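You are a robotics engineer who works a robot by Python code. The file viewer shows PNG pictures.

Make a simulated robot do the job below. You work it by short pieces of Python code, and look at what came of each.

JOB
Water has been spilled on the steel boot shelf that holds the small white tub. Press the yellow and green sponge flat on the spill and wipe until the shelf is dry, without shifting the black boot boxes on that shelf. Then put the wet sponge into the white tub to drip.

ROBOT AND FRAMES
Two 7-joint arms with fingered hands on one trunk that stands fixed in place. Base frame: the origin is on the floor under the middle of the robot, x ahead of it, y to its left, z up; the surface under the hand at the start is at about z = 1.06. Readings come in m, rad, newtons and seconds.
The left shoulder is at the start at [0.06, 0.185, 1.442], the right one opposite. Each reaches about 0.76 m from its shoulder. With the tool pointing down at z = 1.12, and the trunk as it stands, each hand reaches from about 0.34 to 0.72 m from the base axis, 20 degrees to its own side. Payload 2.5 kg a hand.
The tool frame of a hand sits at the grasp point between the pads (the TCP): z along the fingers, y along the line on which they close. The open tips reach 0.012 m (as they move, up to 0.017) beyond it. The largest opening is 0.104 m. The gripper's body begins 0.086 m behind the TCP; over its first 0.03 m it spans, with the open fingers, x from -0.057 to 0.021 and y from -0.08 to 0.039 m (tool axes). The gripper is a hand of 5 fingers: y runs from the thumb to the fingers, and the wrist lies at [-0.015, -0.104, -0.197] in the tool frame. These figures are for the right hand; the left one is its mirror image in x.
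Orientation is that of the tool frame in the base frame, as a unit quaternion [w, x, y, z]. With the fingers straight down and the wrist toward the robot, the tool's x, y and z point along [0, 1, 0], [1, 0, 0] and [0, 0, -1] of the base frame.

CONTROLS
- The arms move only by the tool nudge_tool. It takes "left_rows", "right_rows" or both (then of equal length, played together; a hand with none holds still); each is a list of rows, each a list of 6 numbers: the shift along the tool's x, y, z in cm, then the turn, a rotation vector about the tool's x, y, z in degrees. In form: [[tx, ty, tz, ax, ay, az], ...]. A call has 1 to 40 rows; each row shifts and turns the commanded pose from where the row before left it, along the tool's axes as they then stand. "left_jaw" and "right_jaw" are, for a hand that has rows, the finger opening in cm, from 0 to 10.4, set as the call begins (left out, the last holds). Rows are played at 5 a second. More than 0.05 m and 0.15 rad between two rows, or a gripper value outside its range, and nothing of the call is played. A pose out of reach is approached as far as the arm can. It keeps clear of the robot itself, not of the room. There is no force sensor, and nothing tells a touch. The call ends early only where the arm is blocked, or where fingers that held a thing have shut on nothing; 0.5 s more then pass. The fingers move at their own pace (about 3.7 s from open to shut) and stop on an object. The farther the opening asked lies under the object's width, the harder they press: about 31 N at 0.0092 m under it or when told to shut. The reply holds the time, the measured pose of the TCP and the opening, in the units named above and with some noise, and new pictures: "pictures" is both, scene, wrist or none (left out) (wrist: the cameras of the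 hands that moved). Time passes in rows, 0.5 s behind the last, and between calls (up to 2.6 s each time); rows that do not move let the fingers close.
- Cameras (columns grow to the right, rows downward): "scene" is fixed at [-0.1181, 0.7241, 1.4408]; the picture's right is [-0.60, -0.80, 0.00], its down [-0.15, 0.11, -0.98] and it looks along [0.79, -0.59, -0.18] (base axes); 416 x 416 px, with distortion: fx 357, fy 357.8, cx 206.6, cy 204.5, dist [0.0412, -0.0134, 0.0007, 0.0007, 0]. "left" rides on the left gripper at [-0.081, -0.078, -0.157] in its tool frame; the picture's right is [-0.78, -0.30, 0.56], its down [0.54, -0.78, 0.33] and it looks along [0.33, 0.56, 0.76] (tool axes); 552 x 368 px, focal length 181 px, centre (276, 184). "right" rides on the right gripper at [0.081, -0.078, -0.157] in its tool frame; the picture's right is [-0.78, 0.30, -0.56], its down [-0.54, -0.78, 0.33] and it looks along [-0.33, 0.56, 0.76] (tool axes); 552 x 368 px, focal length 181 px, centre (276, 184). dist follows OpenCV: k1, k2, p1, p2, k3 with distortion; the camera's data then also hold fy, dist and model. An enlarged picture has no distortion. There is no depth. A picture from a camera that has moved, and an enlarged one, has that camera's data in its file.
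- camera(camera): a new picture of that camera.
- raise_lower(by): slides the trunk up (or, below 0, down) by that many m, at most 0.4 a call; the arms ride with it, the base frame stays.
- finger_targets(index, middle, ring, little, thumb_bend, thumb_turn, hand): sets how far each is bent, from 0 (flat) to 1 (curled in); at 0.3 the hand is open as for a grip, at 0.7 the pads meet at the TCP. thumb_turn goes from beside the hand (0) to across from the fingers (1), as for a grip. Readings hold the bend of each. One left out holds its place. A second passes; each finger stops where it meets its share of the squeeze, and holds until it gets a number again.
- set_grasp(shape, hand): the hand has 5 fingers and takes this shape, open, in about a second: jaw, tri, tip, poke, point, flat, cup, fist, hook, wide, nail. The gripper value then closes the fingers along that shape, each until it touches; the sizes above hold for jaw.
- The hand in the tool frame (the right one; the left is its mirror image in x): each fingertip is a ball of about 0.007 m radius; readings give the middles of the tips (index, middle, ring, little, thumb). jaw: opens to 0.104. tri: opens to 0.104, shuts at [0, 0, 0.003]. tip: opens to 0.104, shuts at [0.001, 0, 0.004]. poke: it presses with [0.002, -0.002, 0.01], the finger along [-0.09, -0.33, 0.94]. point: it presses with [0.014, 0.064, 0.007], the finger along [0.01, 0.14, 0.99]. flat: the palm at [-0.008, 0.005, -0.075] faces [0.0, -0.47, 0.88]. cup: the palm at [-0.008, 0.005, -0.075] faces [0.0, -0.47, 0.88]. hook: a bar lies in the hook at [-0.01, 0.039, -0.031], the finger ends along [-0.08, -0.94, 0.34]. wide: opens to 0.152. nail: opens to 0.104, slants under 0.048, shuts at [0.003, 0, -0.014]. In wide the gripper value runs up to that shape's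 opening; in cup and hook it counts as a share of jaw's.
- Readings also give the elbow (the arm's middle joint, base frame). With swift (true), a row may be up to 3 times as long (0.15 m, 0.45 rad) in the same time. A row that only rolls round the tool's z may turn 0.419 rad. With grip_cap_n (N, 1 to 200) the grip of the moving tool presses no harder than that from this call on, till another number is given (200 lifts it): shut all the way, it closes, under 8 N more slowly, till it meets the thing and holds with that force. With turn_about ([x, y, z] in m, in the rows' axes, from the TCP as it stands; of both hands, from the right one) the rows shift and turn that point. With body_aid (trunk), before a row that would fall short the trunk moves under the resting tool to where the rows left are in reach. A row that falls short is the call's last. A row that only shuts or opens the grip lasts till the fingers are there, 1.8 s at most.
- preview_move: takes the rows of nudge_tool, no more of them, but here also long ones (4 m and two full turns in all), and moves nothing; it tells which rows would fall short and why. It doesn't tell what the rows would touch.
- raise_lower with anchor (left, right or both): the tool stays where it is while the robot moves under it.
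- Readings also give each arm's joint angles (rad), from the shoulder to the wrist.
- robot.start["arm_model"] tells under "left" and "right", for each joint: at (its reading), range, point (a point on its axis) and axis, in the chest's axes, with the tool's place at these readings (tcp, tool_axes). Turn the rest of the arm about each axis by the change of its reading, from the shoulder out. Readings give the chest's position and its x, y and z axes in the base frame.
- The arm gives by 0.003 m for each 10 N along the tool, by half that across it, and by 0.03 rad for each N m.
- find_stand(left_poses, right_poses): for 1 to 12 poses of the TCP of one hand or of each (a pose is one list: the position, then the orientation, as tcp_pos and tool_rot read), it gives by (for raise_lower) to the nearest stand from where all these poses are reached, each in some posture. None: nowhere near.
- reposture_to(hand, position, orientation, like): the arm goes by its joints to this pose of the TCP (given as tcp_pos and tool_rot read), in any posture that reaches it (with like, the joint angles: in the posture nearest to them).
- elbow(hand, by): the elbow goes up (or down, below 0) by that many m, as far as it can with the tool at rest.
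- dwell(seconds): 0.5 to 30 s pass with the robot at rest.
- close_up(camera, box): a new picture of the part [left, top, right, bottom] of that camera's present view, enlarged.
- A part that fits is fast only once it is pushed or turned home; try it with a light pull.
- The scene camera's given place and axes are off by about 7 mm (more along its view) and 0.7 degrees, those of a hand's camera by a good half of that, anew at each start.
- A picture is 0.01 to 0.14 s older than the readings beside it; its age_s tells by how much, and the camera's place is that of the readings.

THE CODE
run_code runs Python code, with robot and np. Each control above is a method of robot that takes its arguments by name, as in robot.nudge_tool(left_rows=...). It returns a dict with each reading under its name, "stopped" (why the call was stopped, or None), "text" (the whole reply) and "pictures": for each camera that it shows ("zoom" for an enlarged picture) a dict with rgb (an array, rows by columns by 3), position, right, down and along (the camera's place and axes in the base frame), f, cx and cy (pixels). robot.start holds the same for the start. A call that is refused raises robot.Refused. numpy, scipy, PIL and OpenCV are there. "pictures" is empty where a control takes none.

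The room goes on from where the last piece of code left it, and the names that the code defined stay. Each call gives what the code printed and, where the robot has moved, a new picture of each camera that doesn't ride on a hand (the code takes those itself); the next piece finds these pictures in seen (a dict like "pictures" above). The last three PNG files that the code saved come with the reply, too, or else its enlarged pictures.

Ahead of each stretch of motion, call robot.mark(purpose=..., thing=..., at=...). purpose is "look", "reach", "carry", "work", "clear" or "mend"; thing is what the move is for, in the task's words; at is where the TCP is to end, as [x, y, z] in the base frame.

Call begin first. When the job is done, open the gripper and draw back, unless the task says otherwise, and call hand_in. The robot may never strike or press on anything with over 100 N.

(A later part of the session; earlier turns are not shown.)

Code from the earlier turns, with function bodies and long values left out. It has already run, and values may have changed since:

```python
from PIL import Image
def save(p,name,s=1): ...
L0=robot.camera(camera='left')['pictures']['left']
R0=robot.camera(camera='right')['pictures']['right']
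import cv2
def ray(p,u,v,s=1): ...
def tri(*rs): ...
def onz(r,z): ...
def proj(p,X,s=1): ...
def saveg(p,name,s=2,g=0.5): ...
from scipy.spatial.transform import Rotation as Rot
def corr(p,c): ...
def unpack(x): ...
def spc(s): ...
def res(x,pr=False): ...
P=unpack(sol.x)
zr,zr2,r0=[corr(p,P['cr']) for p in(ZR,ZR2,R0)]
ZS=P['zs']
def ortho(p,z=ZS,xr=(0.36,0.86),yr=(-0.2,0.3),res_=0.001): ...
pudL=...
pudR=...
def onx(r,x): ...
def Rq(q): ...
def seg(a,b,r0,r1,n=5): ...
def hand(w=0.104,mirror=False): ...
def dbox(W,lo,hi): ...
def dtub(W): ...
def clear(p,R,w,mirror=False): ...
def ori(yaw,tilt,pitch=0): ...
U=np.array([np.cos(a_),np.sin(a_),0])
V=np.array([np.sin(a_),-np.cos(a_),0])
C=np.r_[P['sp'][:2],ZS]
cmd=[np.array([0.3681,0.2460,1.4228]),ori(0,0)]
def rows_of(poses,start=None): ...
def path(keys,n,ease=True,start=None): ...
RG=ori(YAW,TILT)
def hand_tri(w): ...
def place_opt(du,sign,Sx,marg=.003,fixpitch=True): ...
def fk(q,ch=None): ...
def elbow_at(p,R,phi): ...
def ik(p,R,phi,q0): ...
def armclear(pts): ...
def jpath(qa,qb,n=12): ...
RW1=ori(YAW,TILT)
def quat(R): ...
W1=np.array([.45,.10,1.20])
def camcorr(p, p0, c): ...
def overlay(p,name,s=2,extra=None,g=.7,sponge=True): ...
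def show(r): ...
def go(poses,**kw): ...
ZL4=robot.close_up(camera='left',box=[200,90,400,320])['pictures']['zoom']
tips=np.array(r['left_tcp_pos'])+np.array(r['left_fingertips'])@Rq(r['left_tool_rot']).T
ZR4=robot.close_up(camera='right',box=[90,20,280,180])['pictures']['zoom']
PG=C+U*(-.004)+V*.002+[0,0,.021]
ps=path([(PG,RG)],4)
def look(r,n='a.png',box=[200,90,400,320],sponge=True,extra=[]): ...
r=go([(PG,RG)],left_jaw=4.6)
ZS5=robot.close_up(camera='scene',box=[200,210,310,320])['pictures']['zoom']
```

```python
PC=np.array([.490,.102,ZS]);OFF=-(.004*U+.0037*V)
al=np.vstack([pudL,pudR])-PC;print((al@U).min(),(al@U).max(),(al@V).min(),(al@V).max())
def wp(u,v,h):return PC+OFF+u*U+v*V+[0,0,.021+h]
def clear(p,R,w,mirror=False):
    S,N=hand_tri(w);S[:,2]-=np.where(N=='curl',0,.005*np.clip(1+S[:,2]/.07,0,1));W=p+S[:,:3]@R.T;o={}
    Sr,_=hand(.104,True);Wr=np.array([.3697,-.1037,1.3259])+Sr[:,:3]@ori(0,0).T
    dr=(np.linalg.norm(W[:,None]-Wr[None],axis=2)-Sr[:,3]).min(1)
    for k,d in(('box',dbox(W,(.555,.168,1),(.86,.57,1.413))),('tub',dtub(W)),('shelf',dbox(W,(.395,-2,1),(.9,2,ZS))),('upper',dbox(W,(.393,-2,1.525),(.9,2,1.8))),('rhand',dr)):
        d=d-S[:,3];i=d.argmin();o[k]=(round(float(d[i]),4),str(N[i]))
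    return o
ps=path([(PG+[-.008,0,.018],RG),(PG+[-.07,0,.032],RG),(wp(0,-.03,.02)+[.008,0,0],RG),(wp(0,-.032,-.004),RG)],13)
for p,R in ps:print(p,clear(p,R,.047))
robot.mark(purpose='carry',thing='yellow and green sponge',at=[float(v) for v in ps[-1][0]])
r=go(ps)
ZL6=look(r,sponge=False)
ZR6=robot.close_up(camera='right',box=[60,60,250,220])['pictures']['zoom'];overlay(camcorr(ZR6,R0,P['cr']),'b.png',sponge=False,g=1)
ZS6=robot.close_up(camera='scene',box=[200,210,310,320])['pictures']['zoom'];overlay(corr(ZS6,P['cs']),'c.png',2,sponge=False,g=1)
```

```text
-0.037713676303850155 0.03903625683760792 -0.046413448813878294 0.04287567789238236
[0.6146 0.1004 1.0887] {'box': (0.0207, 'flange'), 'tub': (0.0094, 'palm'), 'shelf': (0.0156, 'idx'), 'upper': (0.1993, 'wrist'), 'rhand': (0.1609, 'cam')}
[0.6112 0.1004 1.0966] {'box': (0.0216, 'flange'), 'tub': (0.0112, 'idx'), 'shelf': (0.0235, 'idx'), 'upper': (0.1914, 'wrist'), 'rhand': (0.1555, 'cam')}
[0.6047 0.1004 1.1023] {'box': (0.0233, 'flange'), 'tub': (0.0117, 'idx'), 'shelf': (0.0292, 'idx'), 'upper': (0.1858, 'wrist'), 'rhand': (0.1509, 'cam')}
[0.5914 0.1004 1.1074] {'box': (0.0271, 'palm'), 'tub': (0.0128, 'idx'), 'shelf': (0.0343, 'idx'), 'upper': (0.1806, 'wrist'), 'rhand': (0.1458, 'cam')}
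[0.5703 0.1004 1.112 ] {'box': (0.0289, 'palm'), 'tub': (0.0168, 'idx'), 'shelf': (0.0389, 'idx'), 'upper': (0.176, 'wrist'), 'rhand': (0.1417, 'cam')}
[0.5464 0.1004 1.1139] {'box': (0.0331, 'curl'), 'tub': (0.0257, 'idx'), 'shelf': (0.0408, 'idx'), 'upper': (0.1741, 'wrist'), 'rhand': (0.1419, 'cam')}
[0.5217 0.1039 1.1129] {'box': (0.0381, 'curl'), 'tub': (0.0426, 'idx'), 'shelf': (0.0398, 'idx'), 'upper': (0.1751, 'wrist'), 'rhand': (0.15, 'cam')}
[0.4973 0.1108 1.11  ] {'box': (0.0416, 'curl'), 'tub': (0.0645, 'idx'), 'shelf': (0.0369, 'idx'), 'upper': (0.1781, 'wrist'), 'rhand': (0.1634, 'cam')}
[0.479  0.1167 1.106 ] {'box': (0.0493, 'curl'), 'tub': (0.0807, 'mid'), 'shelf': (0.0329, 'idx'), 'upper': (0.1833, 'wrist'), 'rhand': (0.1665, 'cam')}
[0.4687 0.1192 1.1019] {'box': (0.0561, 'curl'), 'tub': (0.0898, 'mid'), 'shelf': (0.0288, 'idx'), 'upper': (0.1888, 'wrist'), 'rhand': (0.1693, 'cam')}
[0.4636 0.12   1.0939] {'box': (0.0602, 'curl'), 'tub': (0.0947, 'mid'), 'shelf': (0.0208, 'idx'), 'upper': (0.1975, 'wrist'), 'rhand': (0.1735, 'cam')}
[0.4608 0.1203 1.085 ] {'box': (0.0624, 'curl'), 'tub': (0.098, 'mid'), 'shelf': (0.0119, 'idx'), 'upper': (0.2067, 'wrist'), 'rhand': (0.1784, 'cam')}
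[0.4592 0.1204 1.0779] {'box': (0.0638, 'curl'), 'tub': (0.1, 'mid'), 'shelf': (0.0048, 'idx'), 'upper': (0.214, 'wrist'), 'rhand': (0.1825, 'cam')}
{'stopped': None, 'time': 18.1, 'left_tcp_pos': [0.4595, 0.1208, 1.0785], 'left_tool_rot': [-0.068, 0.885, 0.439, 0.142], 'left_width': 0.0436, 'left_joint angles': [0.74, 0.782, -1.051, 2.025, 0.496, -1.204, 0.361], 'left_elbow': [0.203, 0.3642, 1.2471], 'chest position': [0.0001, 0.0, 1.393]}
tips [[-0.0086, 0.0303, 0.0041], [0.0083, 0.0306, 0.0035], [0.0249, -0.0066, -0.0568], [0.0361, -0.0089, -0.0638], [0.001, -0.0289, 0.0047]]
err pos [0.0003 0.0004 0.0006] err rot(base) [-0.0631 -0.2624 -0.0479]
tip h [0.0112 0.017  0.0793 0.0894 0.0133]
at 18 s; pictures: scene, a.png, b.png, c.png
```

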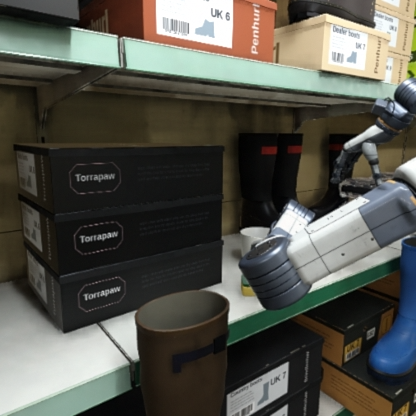

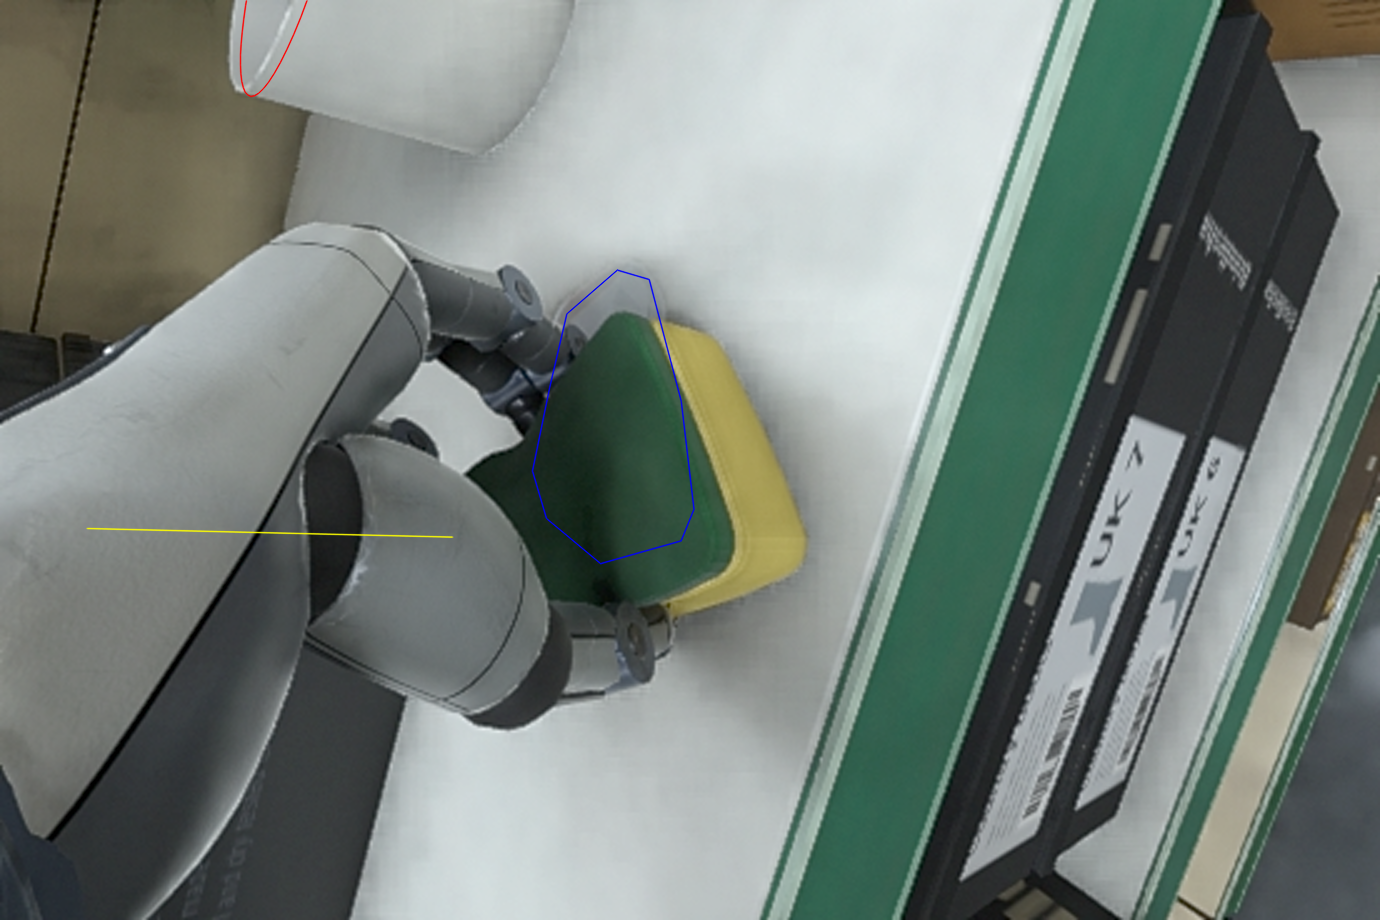

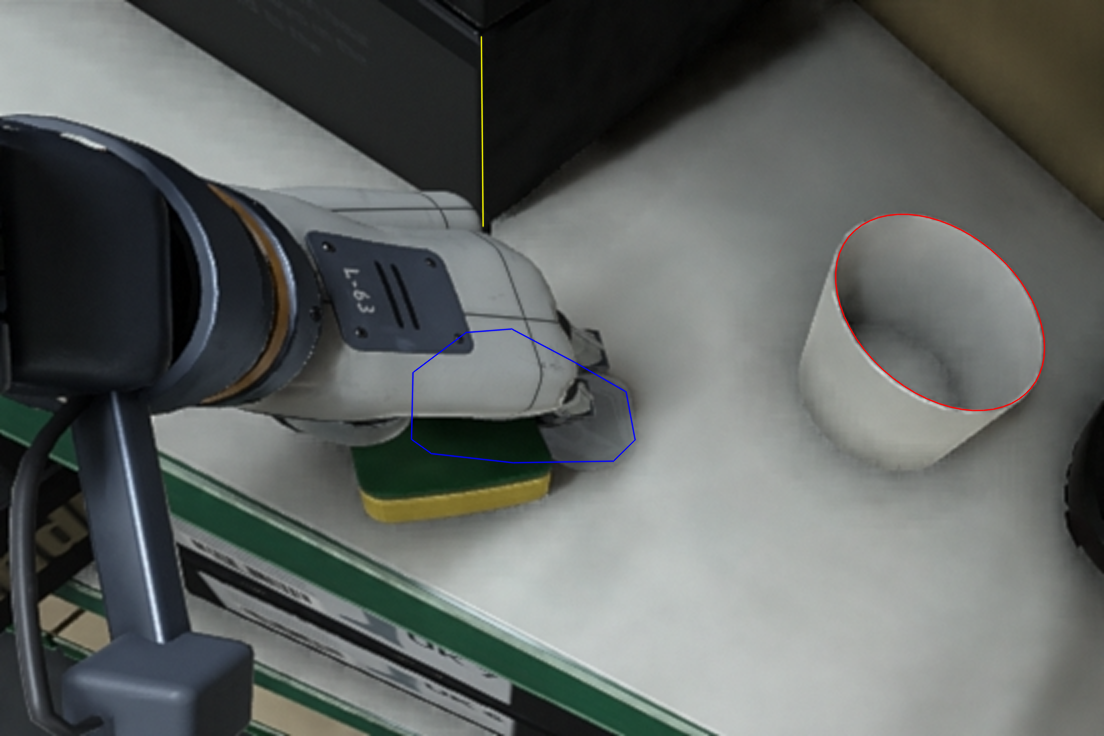

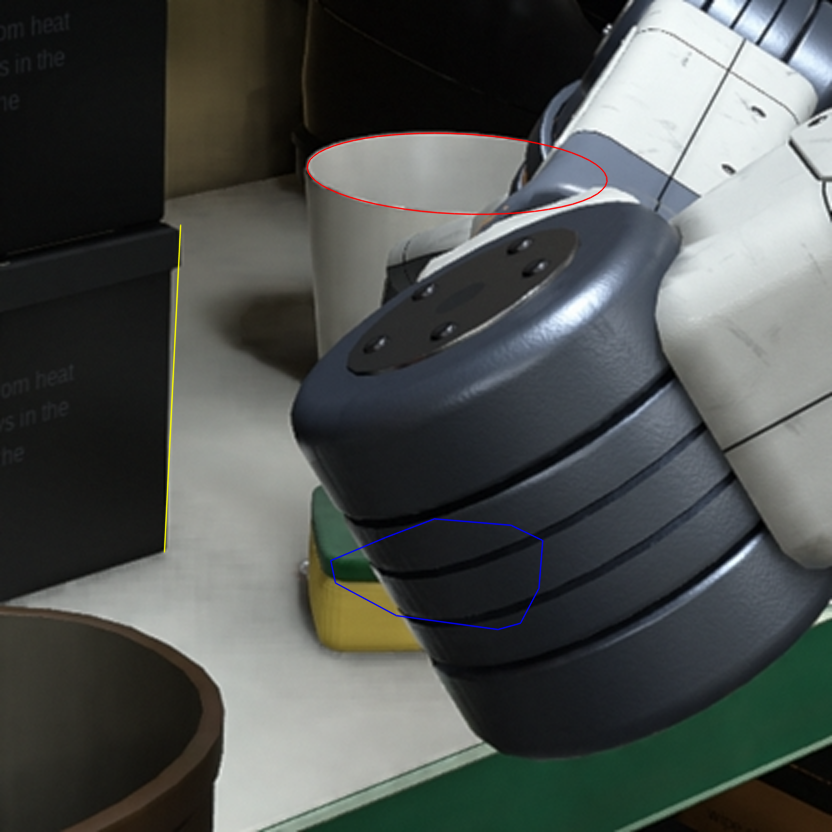

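```python
H=-.005
ps=path([(wp(.009,-.022,H),RG),(wp(.011,.01,H),RG),(wp(.006,.045,H),RG)],12)
print(min(clear(p,R,.047)['box'] for p,R in ps),min(clear(p,R,.047)['tub'] for p,R in ps))
robot.mark(purpose='work',thing='spill on the steel boot shelf',at=[float(v) for v in ps[-1][0]])
r=go(ps)
def look3(r):
    global ZLn,ZRn,ZSn
    tips=np.array(r['left_tcp_pos'])+np.array(r['left_fingertips'])@Rq(r['left_tool_rot']).T;print('tip h',tips[:,2]-ZS)
    ZLn=camcorr(robot.close_up(camera='left',box=[200,90,400,340])['pictures']['zoom'],L0,P['cl']);overlay(ZLn,'a.png',2.5,sponge=False,g=1)
    ZRn=camcorr(robot.close_up(camera='right',box=[80,90,230,200])['pictures']['zoom'],R0,P['cr']);overlay(ZRn,'b.png',sponge=False,g=1)
    ZSn=corr(robot.close_up(camera='scene',box=[200,210,310,320])['pictures']['zoom'],P['cs']);overlay(ZSn,'c.png',2,sponge=False,g=1)
look3(r)
```

```text
(0.0448, 'curl') (0.0259, 'mid')
{'stopped': None, 'time': 20.9, 'left_tcp_pos': [0.5236, 0.0789, 1.0772], 'left_tool_rot': [-0.071, 0.885, 0.438, 0.141], 'left_width': 0.0446, 'left_joint angles': [0.885, 0.541, -1.093, 1.691, 0.529, -1.171, 0.278], 'left_elbow': [0.252, 0.3085, 1.2465], 'chest position': [-0.0001, 0.0001, 1.3922]}
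tips [[-0.0095, 0.0305, 0.0041], [0.0083, 0.0306, 0.0035], [0.0249, -0.0066, -0.0568], [0.0361, -0.0089, -0.0638], [0.0008, -0.0295, 0.0031]]
err pos [-0.0005  0.0003  0.0003] err rot(base) [ 0.2068 -0.0023 -0.0932]
tip h [0.0094 0.0155 0.0781 0.0882 0.0137]
at 21 s; pictures: scene, a.png, b.png, c.png
```

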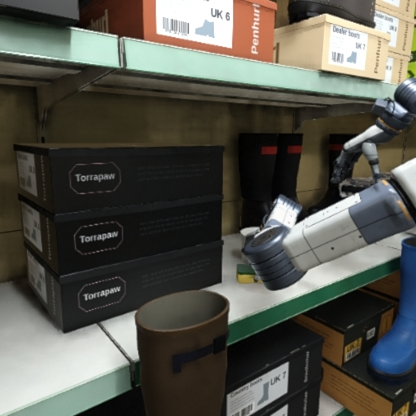

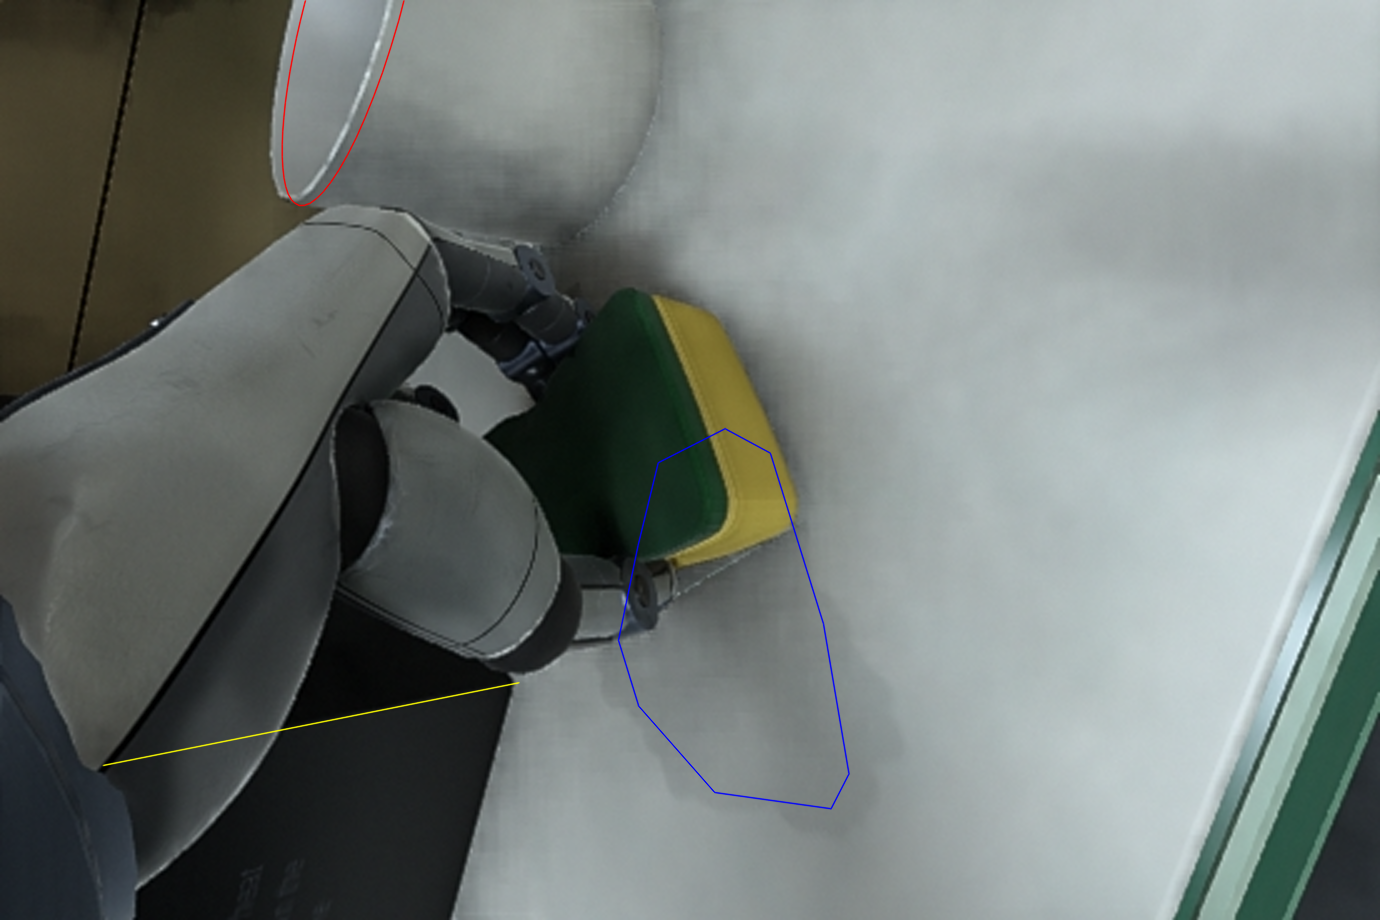

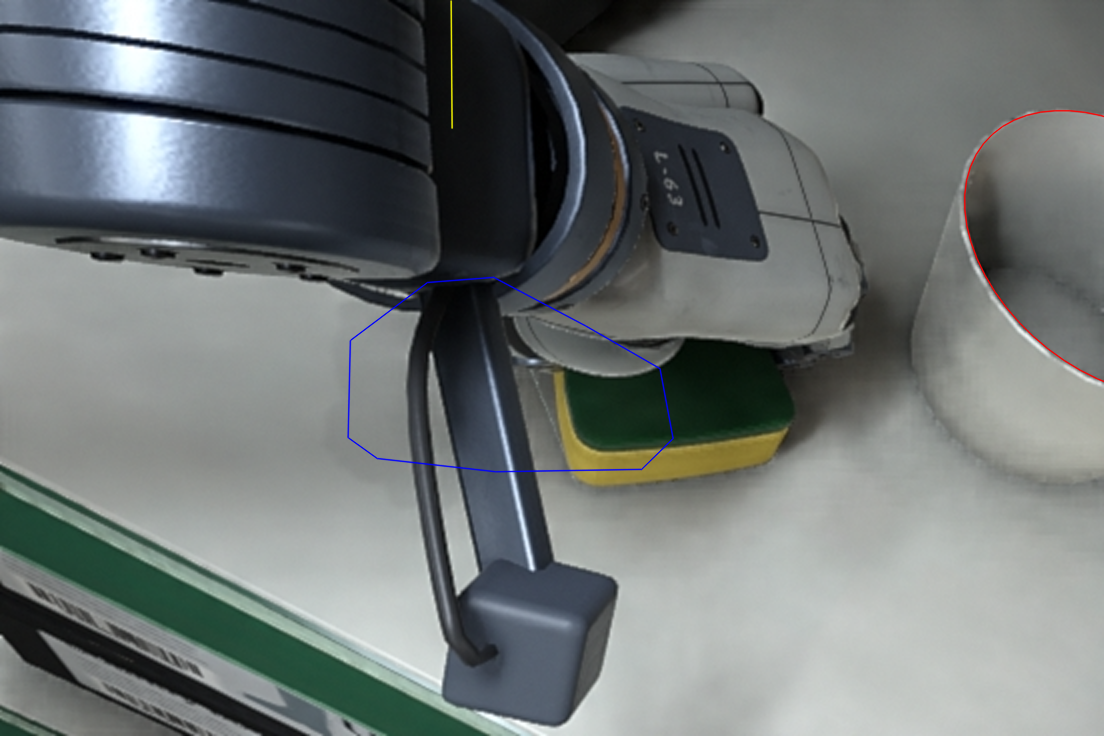

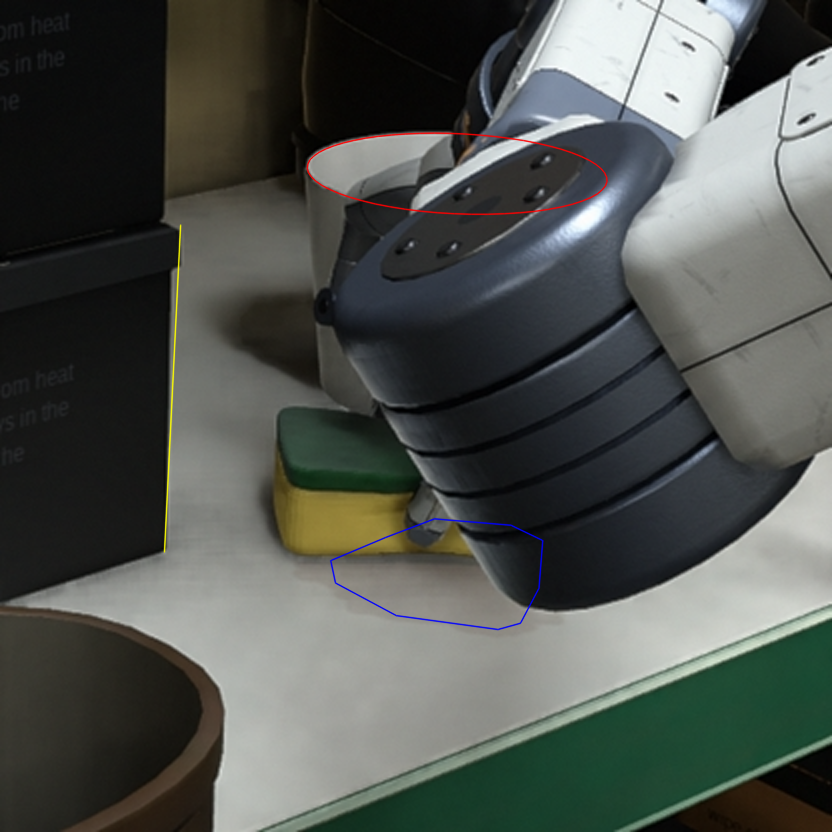

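```python
def avgpic(cam,box,n=4):
    ps_=[robot.close_up(camera=cam,box=box)['pictures']['zoom'] for _ in range(n)]
    p=dict(ps_[0]);p['rgb']=np.mean([np.asarray(q['rgb'],float) for q in ps_],0)
    return camcorr(p,L0,P['cl']) if cam=='left' else camcorr(p,R0,P['cr']) if cam=='right' else corr(p,P['cs'])
def uvmap(p,half=.12,res_=.0004,gain=7):
    us=np.arange(half,-half,-res_);Vv,Uu=np.meshgrid(us,us,indexing='ij')
    uv=proj(p,PC+Uu.ravel()[:,None]*U+Vv.ravel()[:,None]*V).astype(np.float32)
    im=cv2.remap(np.asarray(p['rgb']).astype(np.float32),uv[:,0].reshape(Uu.shape),uv[:,1].reshape(Uu.shape),cv2.INTER_LINEAR)
    im=cv2.GaussianBlur(im,(0,0),1.2);m=((im.min(2)>90)).astype(np.float32)[...,None]
    bg=cv2.GaussianBlur(im*m,(0,0),22)/(cv2.GaussianBlur(m,(0,0),22)[...,None]+1e-4)
    o=np.clip(np.where(m>0,140+gain*(im-bg),im),0,255).astype(np.uint8).copy()
    for t in np.arange(-.1,.101,.02):
        i=int((half-t)/res_);cv2.line(o,(0,i),(8,i),(255,0,0));cv2.line(o,(i,0),(i,8),(255,0,0));cv2.putText(o,'%d'%round(t*100),(10,i+4),0,.4,(255,0,0));cv2.putText(o,'%d'%round(t*100),(i-5,22),0,.4,(255,0,0))
    for X in pudL: cv2.circle(o,(int((half-(X-PC)@U)/res_),int((half-(X-PC)@V)/res_)),2,(0,0,255),-1)
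    return o
A=avgpic('left',[260,130,420,330]);B=avgpic('scene',[215,245,295,325])
Image.fromarray(np.hstack([uvmap(A),uvmap(B),uvmap(zr,gain=4)])).save('a.png')
save(A,'b.png',2.5)
```

```text
at 21 s; pictures: a.png, b.png
```

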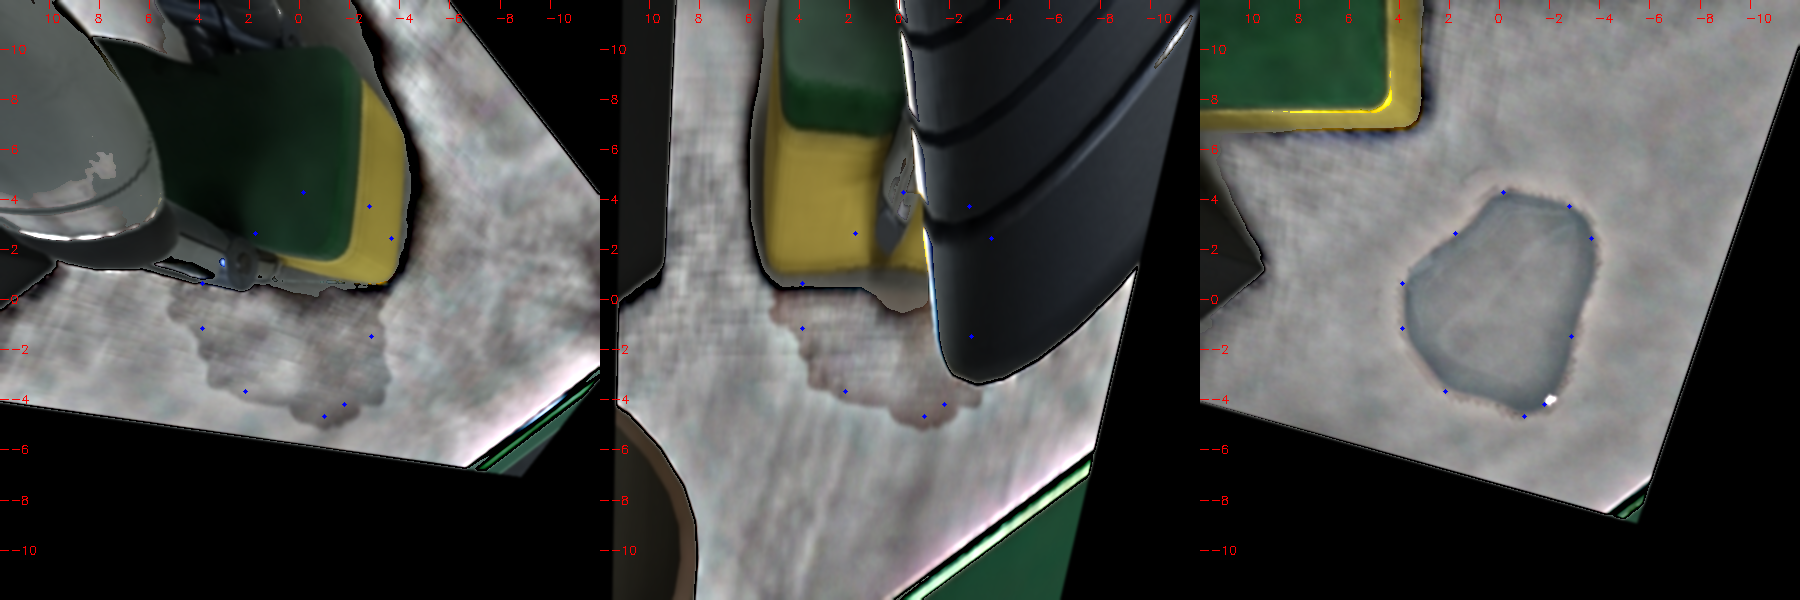

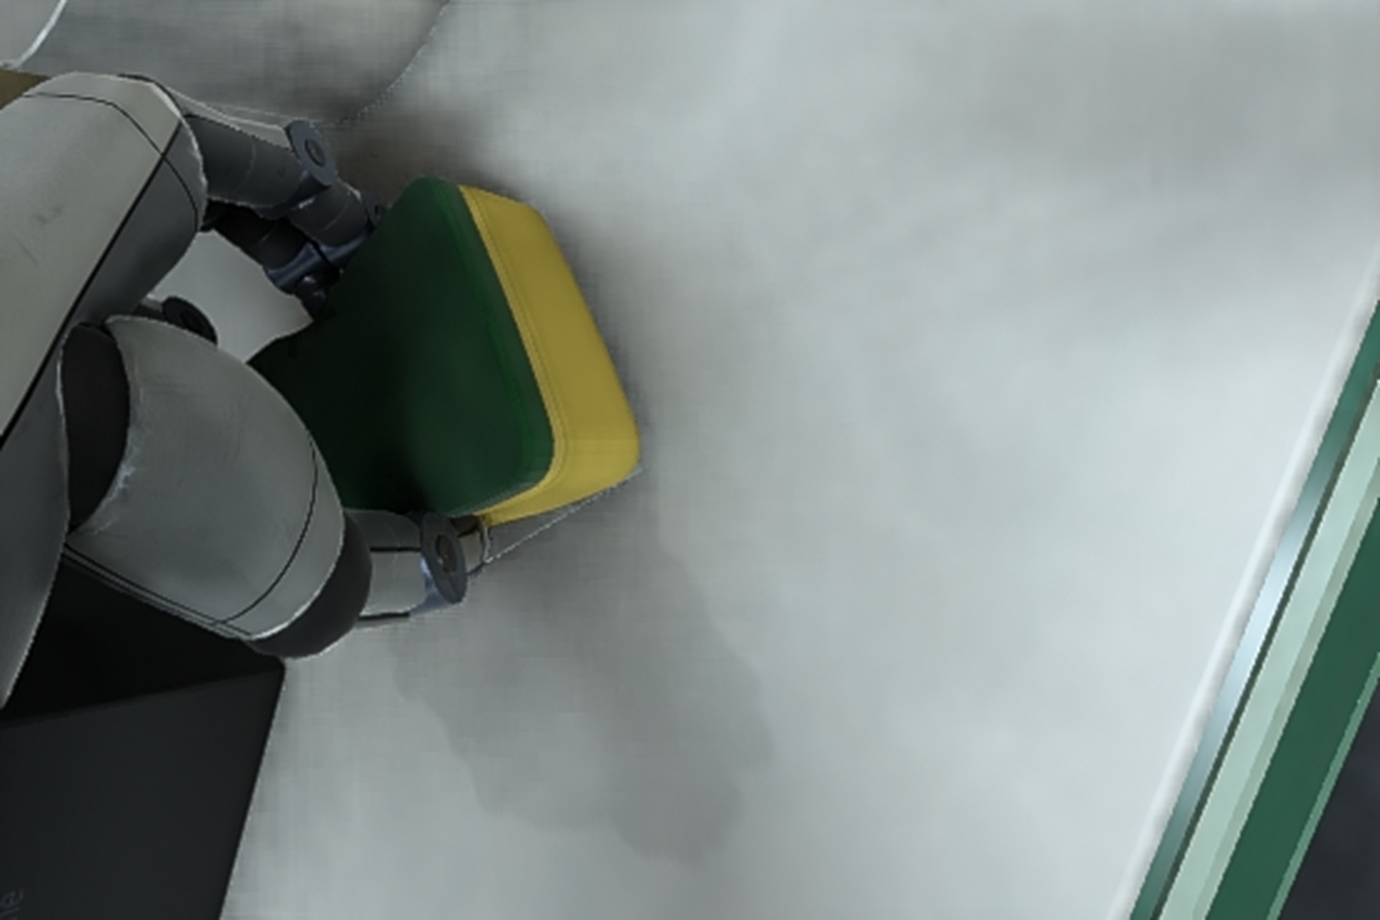

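```python
ps=path([(wp(-.008,.043,H),RG),(wp(-.014,.025,H),RG),(wp(-.010,-.015,H),RG),(wp(-.002,-.038,H),RG)],14)
robot.mark(purpose='work',thing='spill on the steel boot shelf',at=[float(v) for v in ps[-1][0]])
r=go(ps)
tips=np.array(r['left_tcp_pos'])+np.array(r['left_fingertips'])@Rq(r['left_tool_rot']).T;print('tip h',tips[:,2]-ZS)
A=avgpic('left',[240,100,400,280]);B=avgpic('right',[100,100,220,190]);Cc=avgpic('scene',[215,245,295,325])
Image.fromarray(np.hstack([uvmap(A),uvmap(B),uvmap(Cc)])).save('a.png')
save(A,'b.png',2.5);save(B,'c.png',2)
```

```text
{'stopped': None, 'time': 24.0, 'left_tcp_pos': [0.4532, 0.1198, 1.0772], 'left_tool_rot': [-0.068, 0.885, 0.438, 0.141], 'left_width': 0.0444, 'left_joint angles': [0.735, 0.799, -1.058, 2.049, 0.494, -1.203, 0.377], 'left_elbow': [0.2029, 0.3681, 1.2499], 'chest position': [0.0002, -0.0002, 1.3922]}
tips [[-0.0089, 0.0313, 0.0041], [0.0083, 0.0306, 0.0035], [0.0249, -0.0066, -0.0568], [0.0361, -0.0089, -0.0638], [0.0019, -0.0291, 0.0025]]
err pos [ 0.     -0.0026  0.0003] err rot(base) [-0.0974 -0.1532 -0.1414]
tip h [0.0098 0.0156 0.078  0.0881 0.0144]
at 24 s; pictures: scene, a.png, b.png, c.png
```

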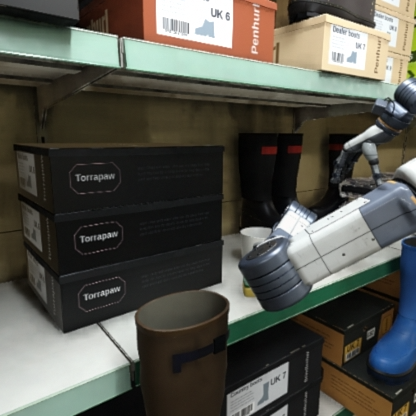

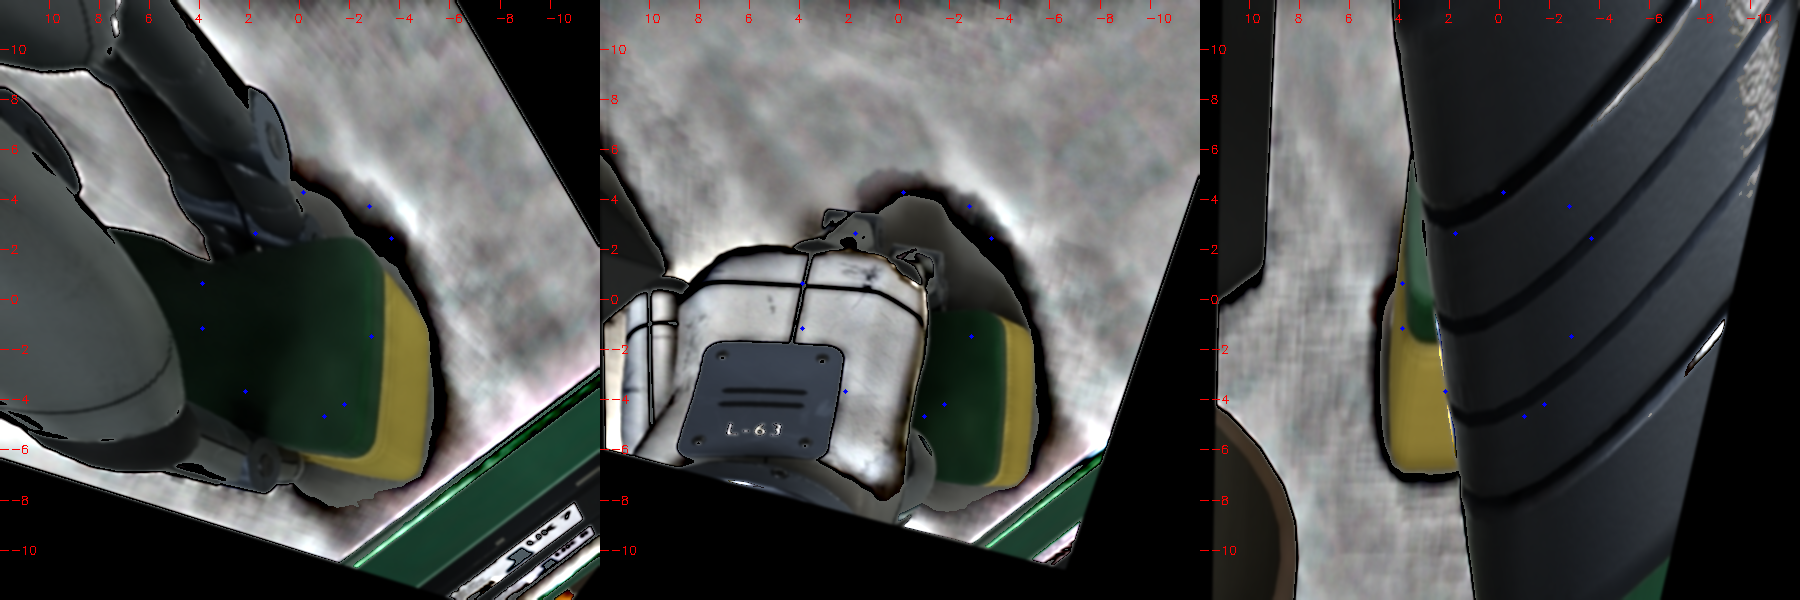

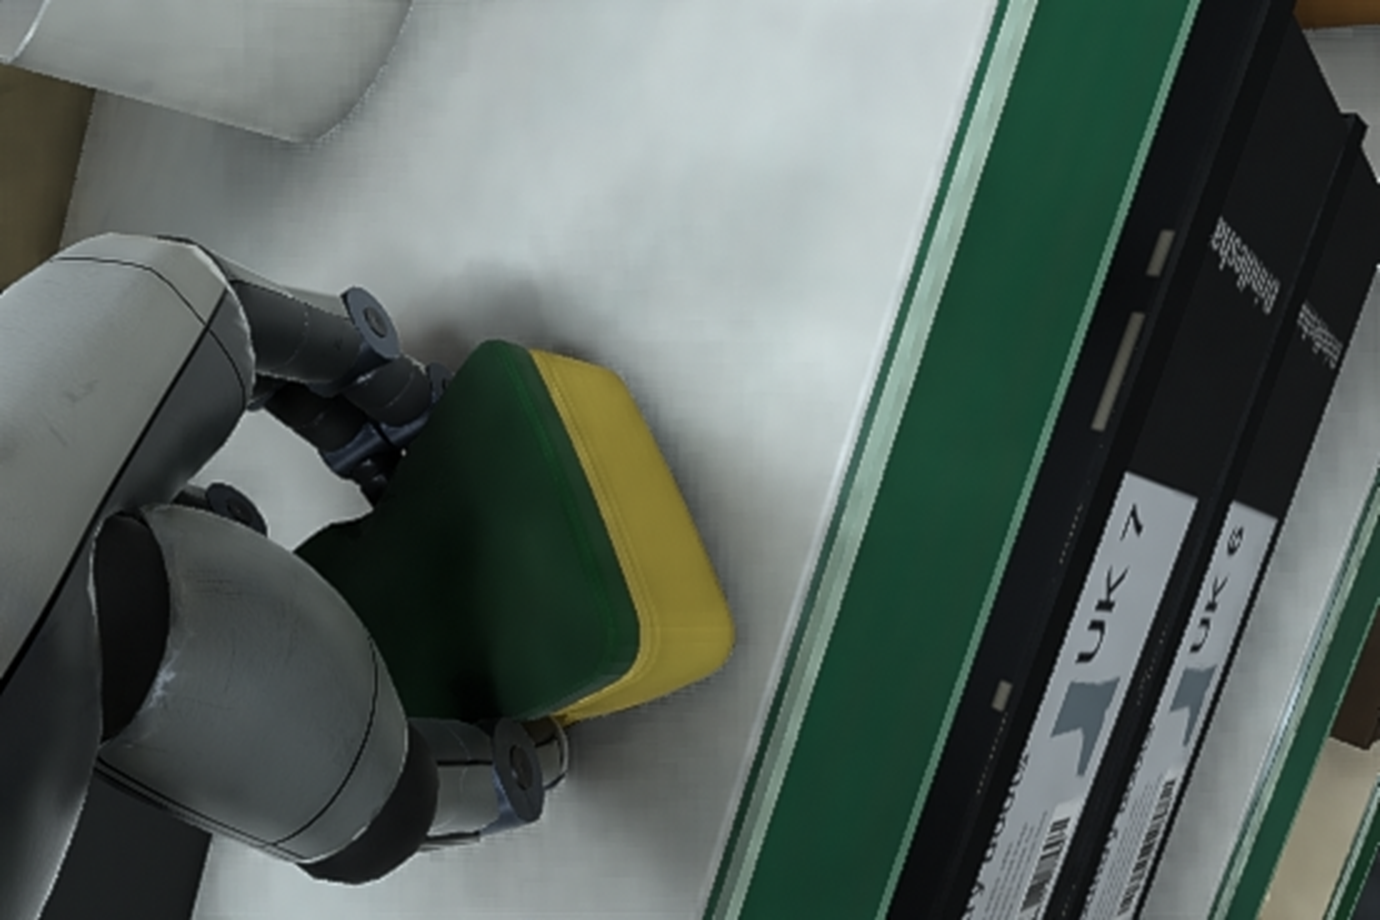

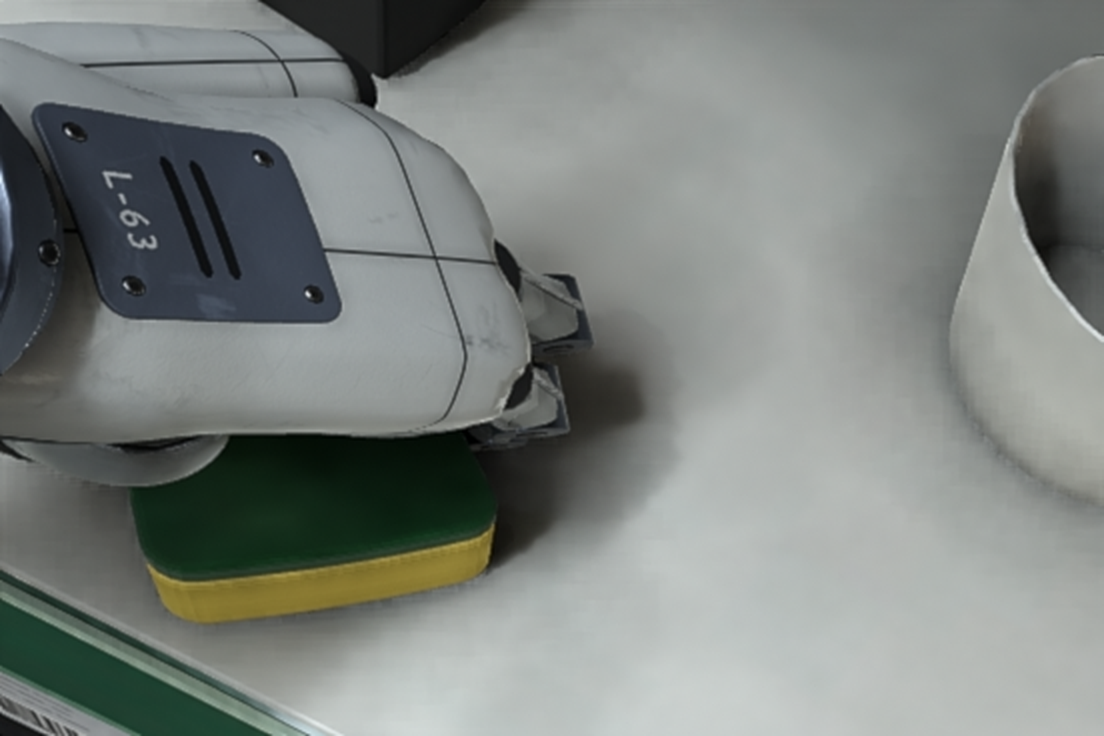

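```python
ZL_a=ZLn;ZS_a=ZSn
ps=path([(wp(.011,-.034,H),RG),(wp(.018,-.012,H),RG),(wp(.015,.02,H),RG),(wp(.003,.048,H),RG)],14)
print(min(clear(p,R,.047)['box'] for p,R in ps),min(clear(p,R,.047)['tub'] for p,R in ps))
robot.mark(purpose='work',thing='spill on the steel boot shelf',at=[float(v) for v in ps[-1][0]])
r=go(ps)
look3(r)
A=avgpic('left',[260,130,420,330]);B=avgpic('scene',[215,245,295,325])
Image.fromarray(np.vstack([np.hstack([uvmap(ZL_a),uvmap(ZS_a)]),np.hstack([uvmap(ZLn),uvmap(ZSn)])])).save('a.png')
save(A,'b.png',2.5);save(B,'c.png',2)
def prof(p,u,vs):
    out=[]
    for v in vs:
        uv=proj(p,PC+np.linspace(u-.004,u+.004,9)[:,None]*U+v*V).astype(np.float32)
        out.append(cv2.remap(np.asarray(p['rgb']).astype(np.float32),uv[:,:1].copy(),uv[:,1:].copy(),cv2.INTER_LINEAR).mean())
    return np.round(np.array(out)/out[0],3)
for p in(ZL_a,ZLn,ZS_a,ZSn):print(prof(p,-.01,np.arange(-.062,-.038,.002)))
```

```text
(0.0384, 'curl') (0.0223, 'mid')
{'stopped': None, 'time': 27.1, 'left_tcp_pos': [0.5254, 0.0744, 1.0769], 'left_tool_rot': [-0.07, 0.885, 0.439, 0.14], 'left_width': 0.0445, 'left_joint angles': [0.89, 0.525, -1.098, 1.679, 0.524, -1.173, 0.284], 'left_elbow': [0.255, 0.3042, 1.2462], 'chest position': [0.0005, -0.0002, 1.3922]}
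tips [[-0.0096, 0.029, 0.0042], [0.0083, 0.0306, 0.0035], [0.0249, -0.0066, -0.0568], [0.0361, -0.0089, -0.0638], [0.0019, -0.0291, 0.0025]]
err pos [ 0.0007 -0.      0.    ] err rot(base) [0.039  0.0409 0.0001]
tip h [0.009  0.0152 0.0777 0.0879 0.0142]
[1.    0.994 0.979 0.965 0.957 0.943 0.908 0.905 0.908 0.909 0.914 0.914]
code23:16: RuntimeWarning: divide by zero encountered in divide
  return np.round(np.array(out)/out[0],3)
code23:16: RuntimeWarning: invalid value encountered in divide
  return np.round(np.array(out)/out[0],3)
[nan inf inf inf inf inf inf inf inf inf inf inf]
[1.    0.998 0.994 0.989 0.989 0.964 0.927 0.923 0.922 0.915 0.912 0.905]
[1.    1.001 0.999 0.994 0.99  0.978 0.952 0.949 0.947 0.947 0.945 0.944]
at 27 s; pictures: scene, a.png, b.png, c.png
```

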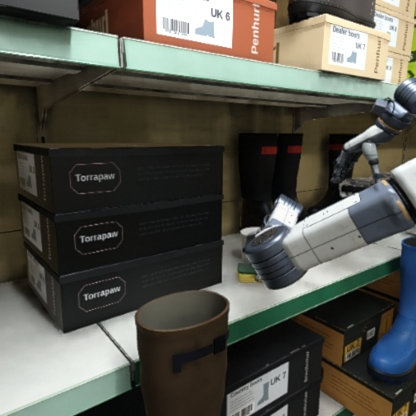

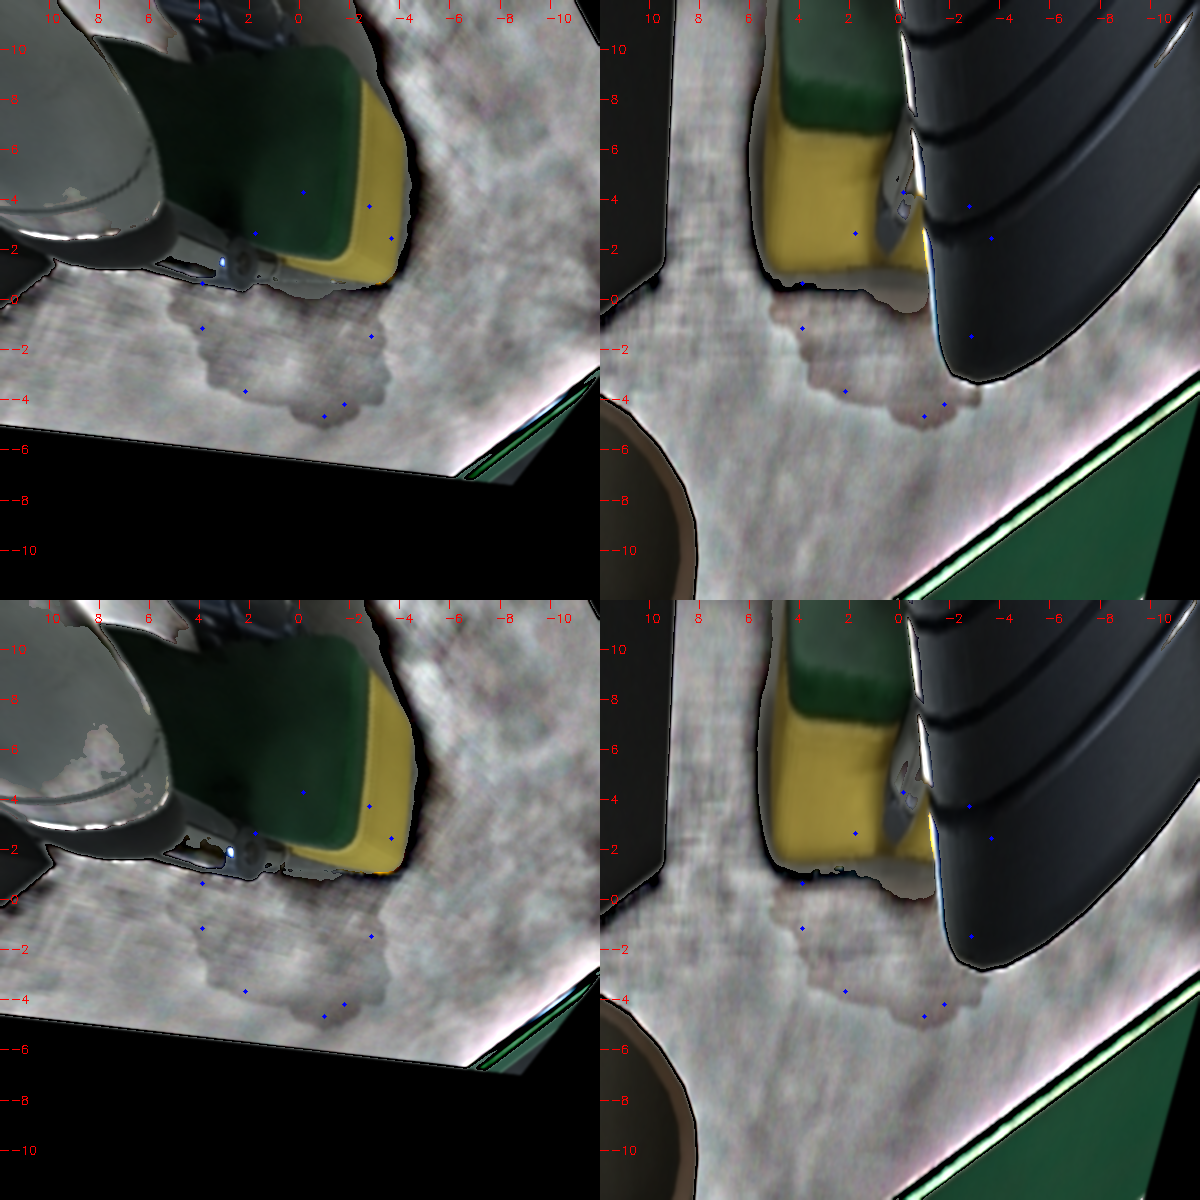

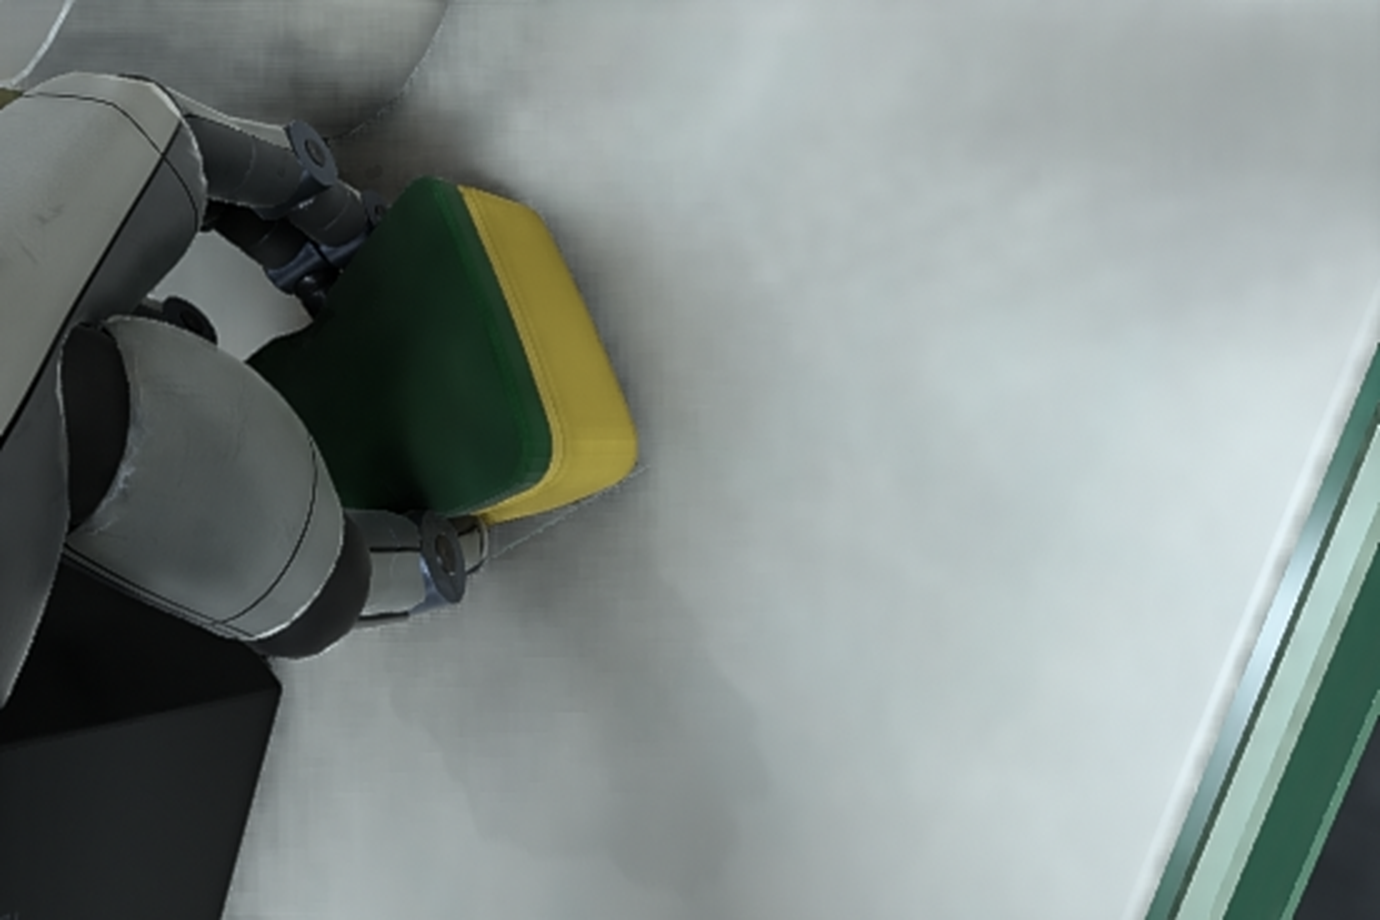

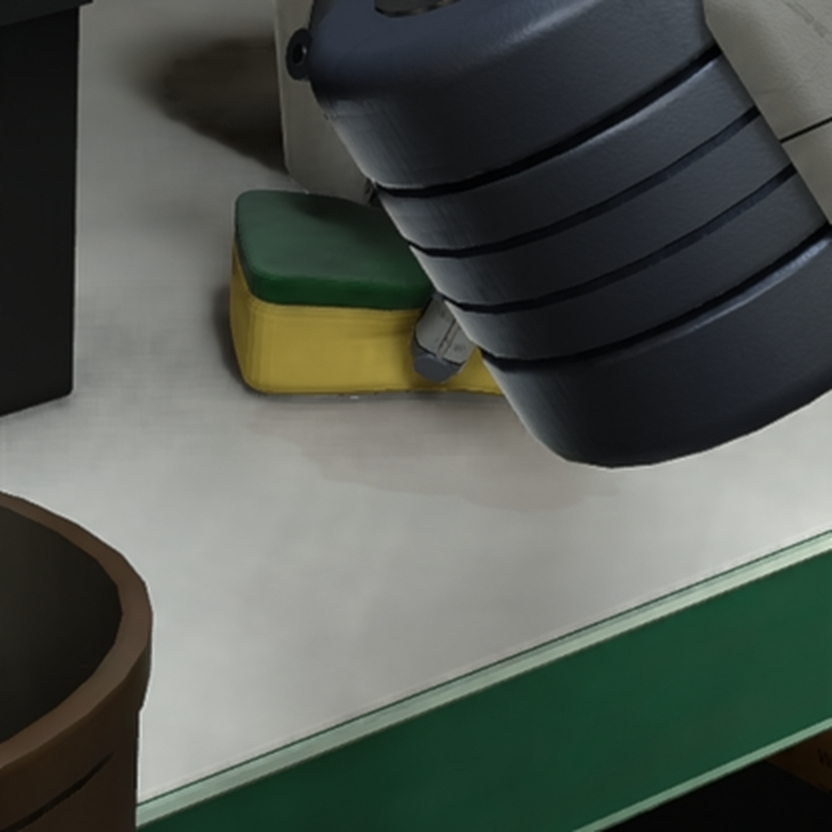

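```python
def step(p):
    a=prof(p,-.01,np.arange(-.062,-.038,.002));b=prof(p,.025,np.arange(-.050,-.026,.002))
    return round(a[3:5].mean()-a[6:8].mean(),4),b
print(step(ZS_a));print(step(ZSn));print(step(B))
r=robot.dwell(seconds=2);print(r['time'])
B2=avgpic('scene',[215,245,295,325],1);print(step(B2))
Image.fromarray(np.hstack([uvmap(B),uvmap(B2)])).save('a.png')
```

```text
(np.float32(0.064), array([1.   , 0.999, 1.002, 1.006, 1.005, 0.984, 0.955, 0.926, 0.921,
       0.913, 0.904, 0.898, 0.894], dtype=float32))
(np.float32(0.0415), array([1.   , 1.001, 1.002, 1.006, 1.007, 0.996, 0.979, 0.968, 0.962,
       0.953, 0.946, 0.936, 0.926], dtype=float32))
(np.float32(0.043), array([1.   , 0.999, 0.998, 1.   , 1.001, 0.986, 0.967, 0.957, 0.955,
       0.951, 0.944, 0.928, 0.924], dtype=float32))
29.1
(np.float32(0.0385), array([1.   , 0.999, 1.001, 1.002, 1.001, 0.989, 0.975, 0.964, 0.961,
       0.956, 0.947, 0.933, 0.931], dtype=float32))
at 29 s; pictures: scene, a.png
```

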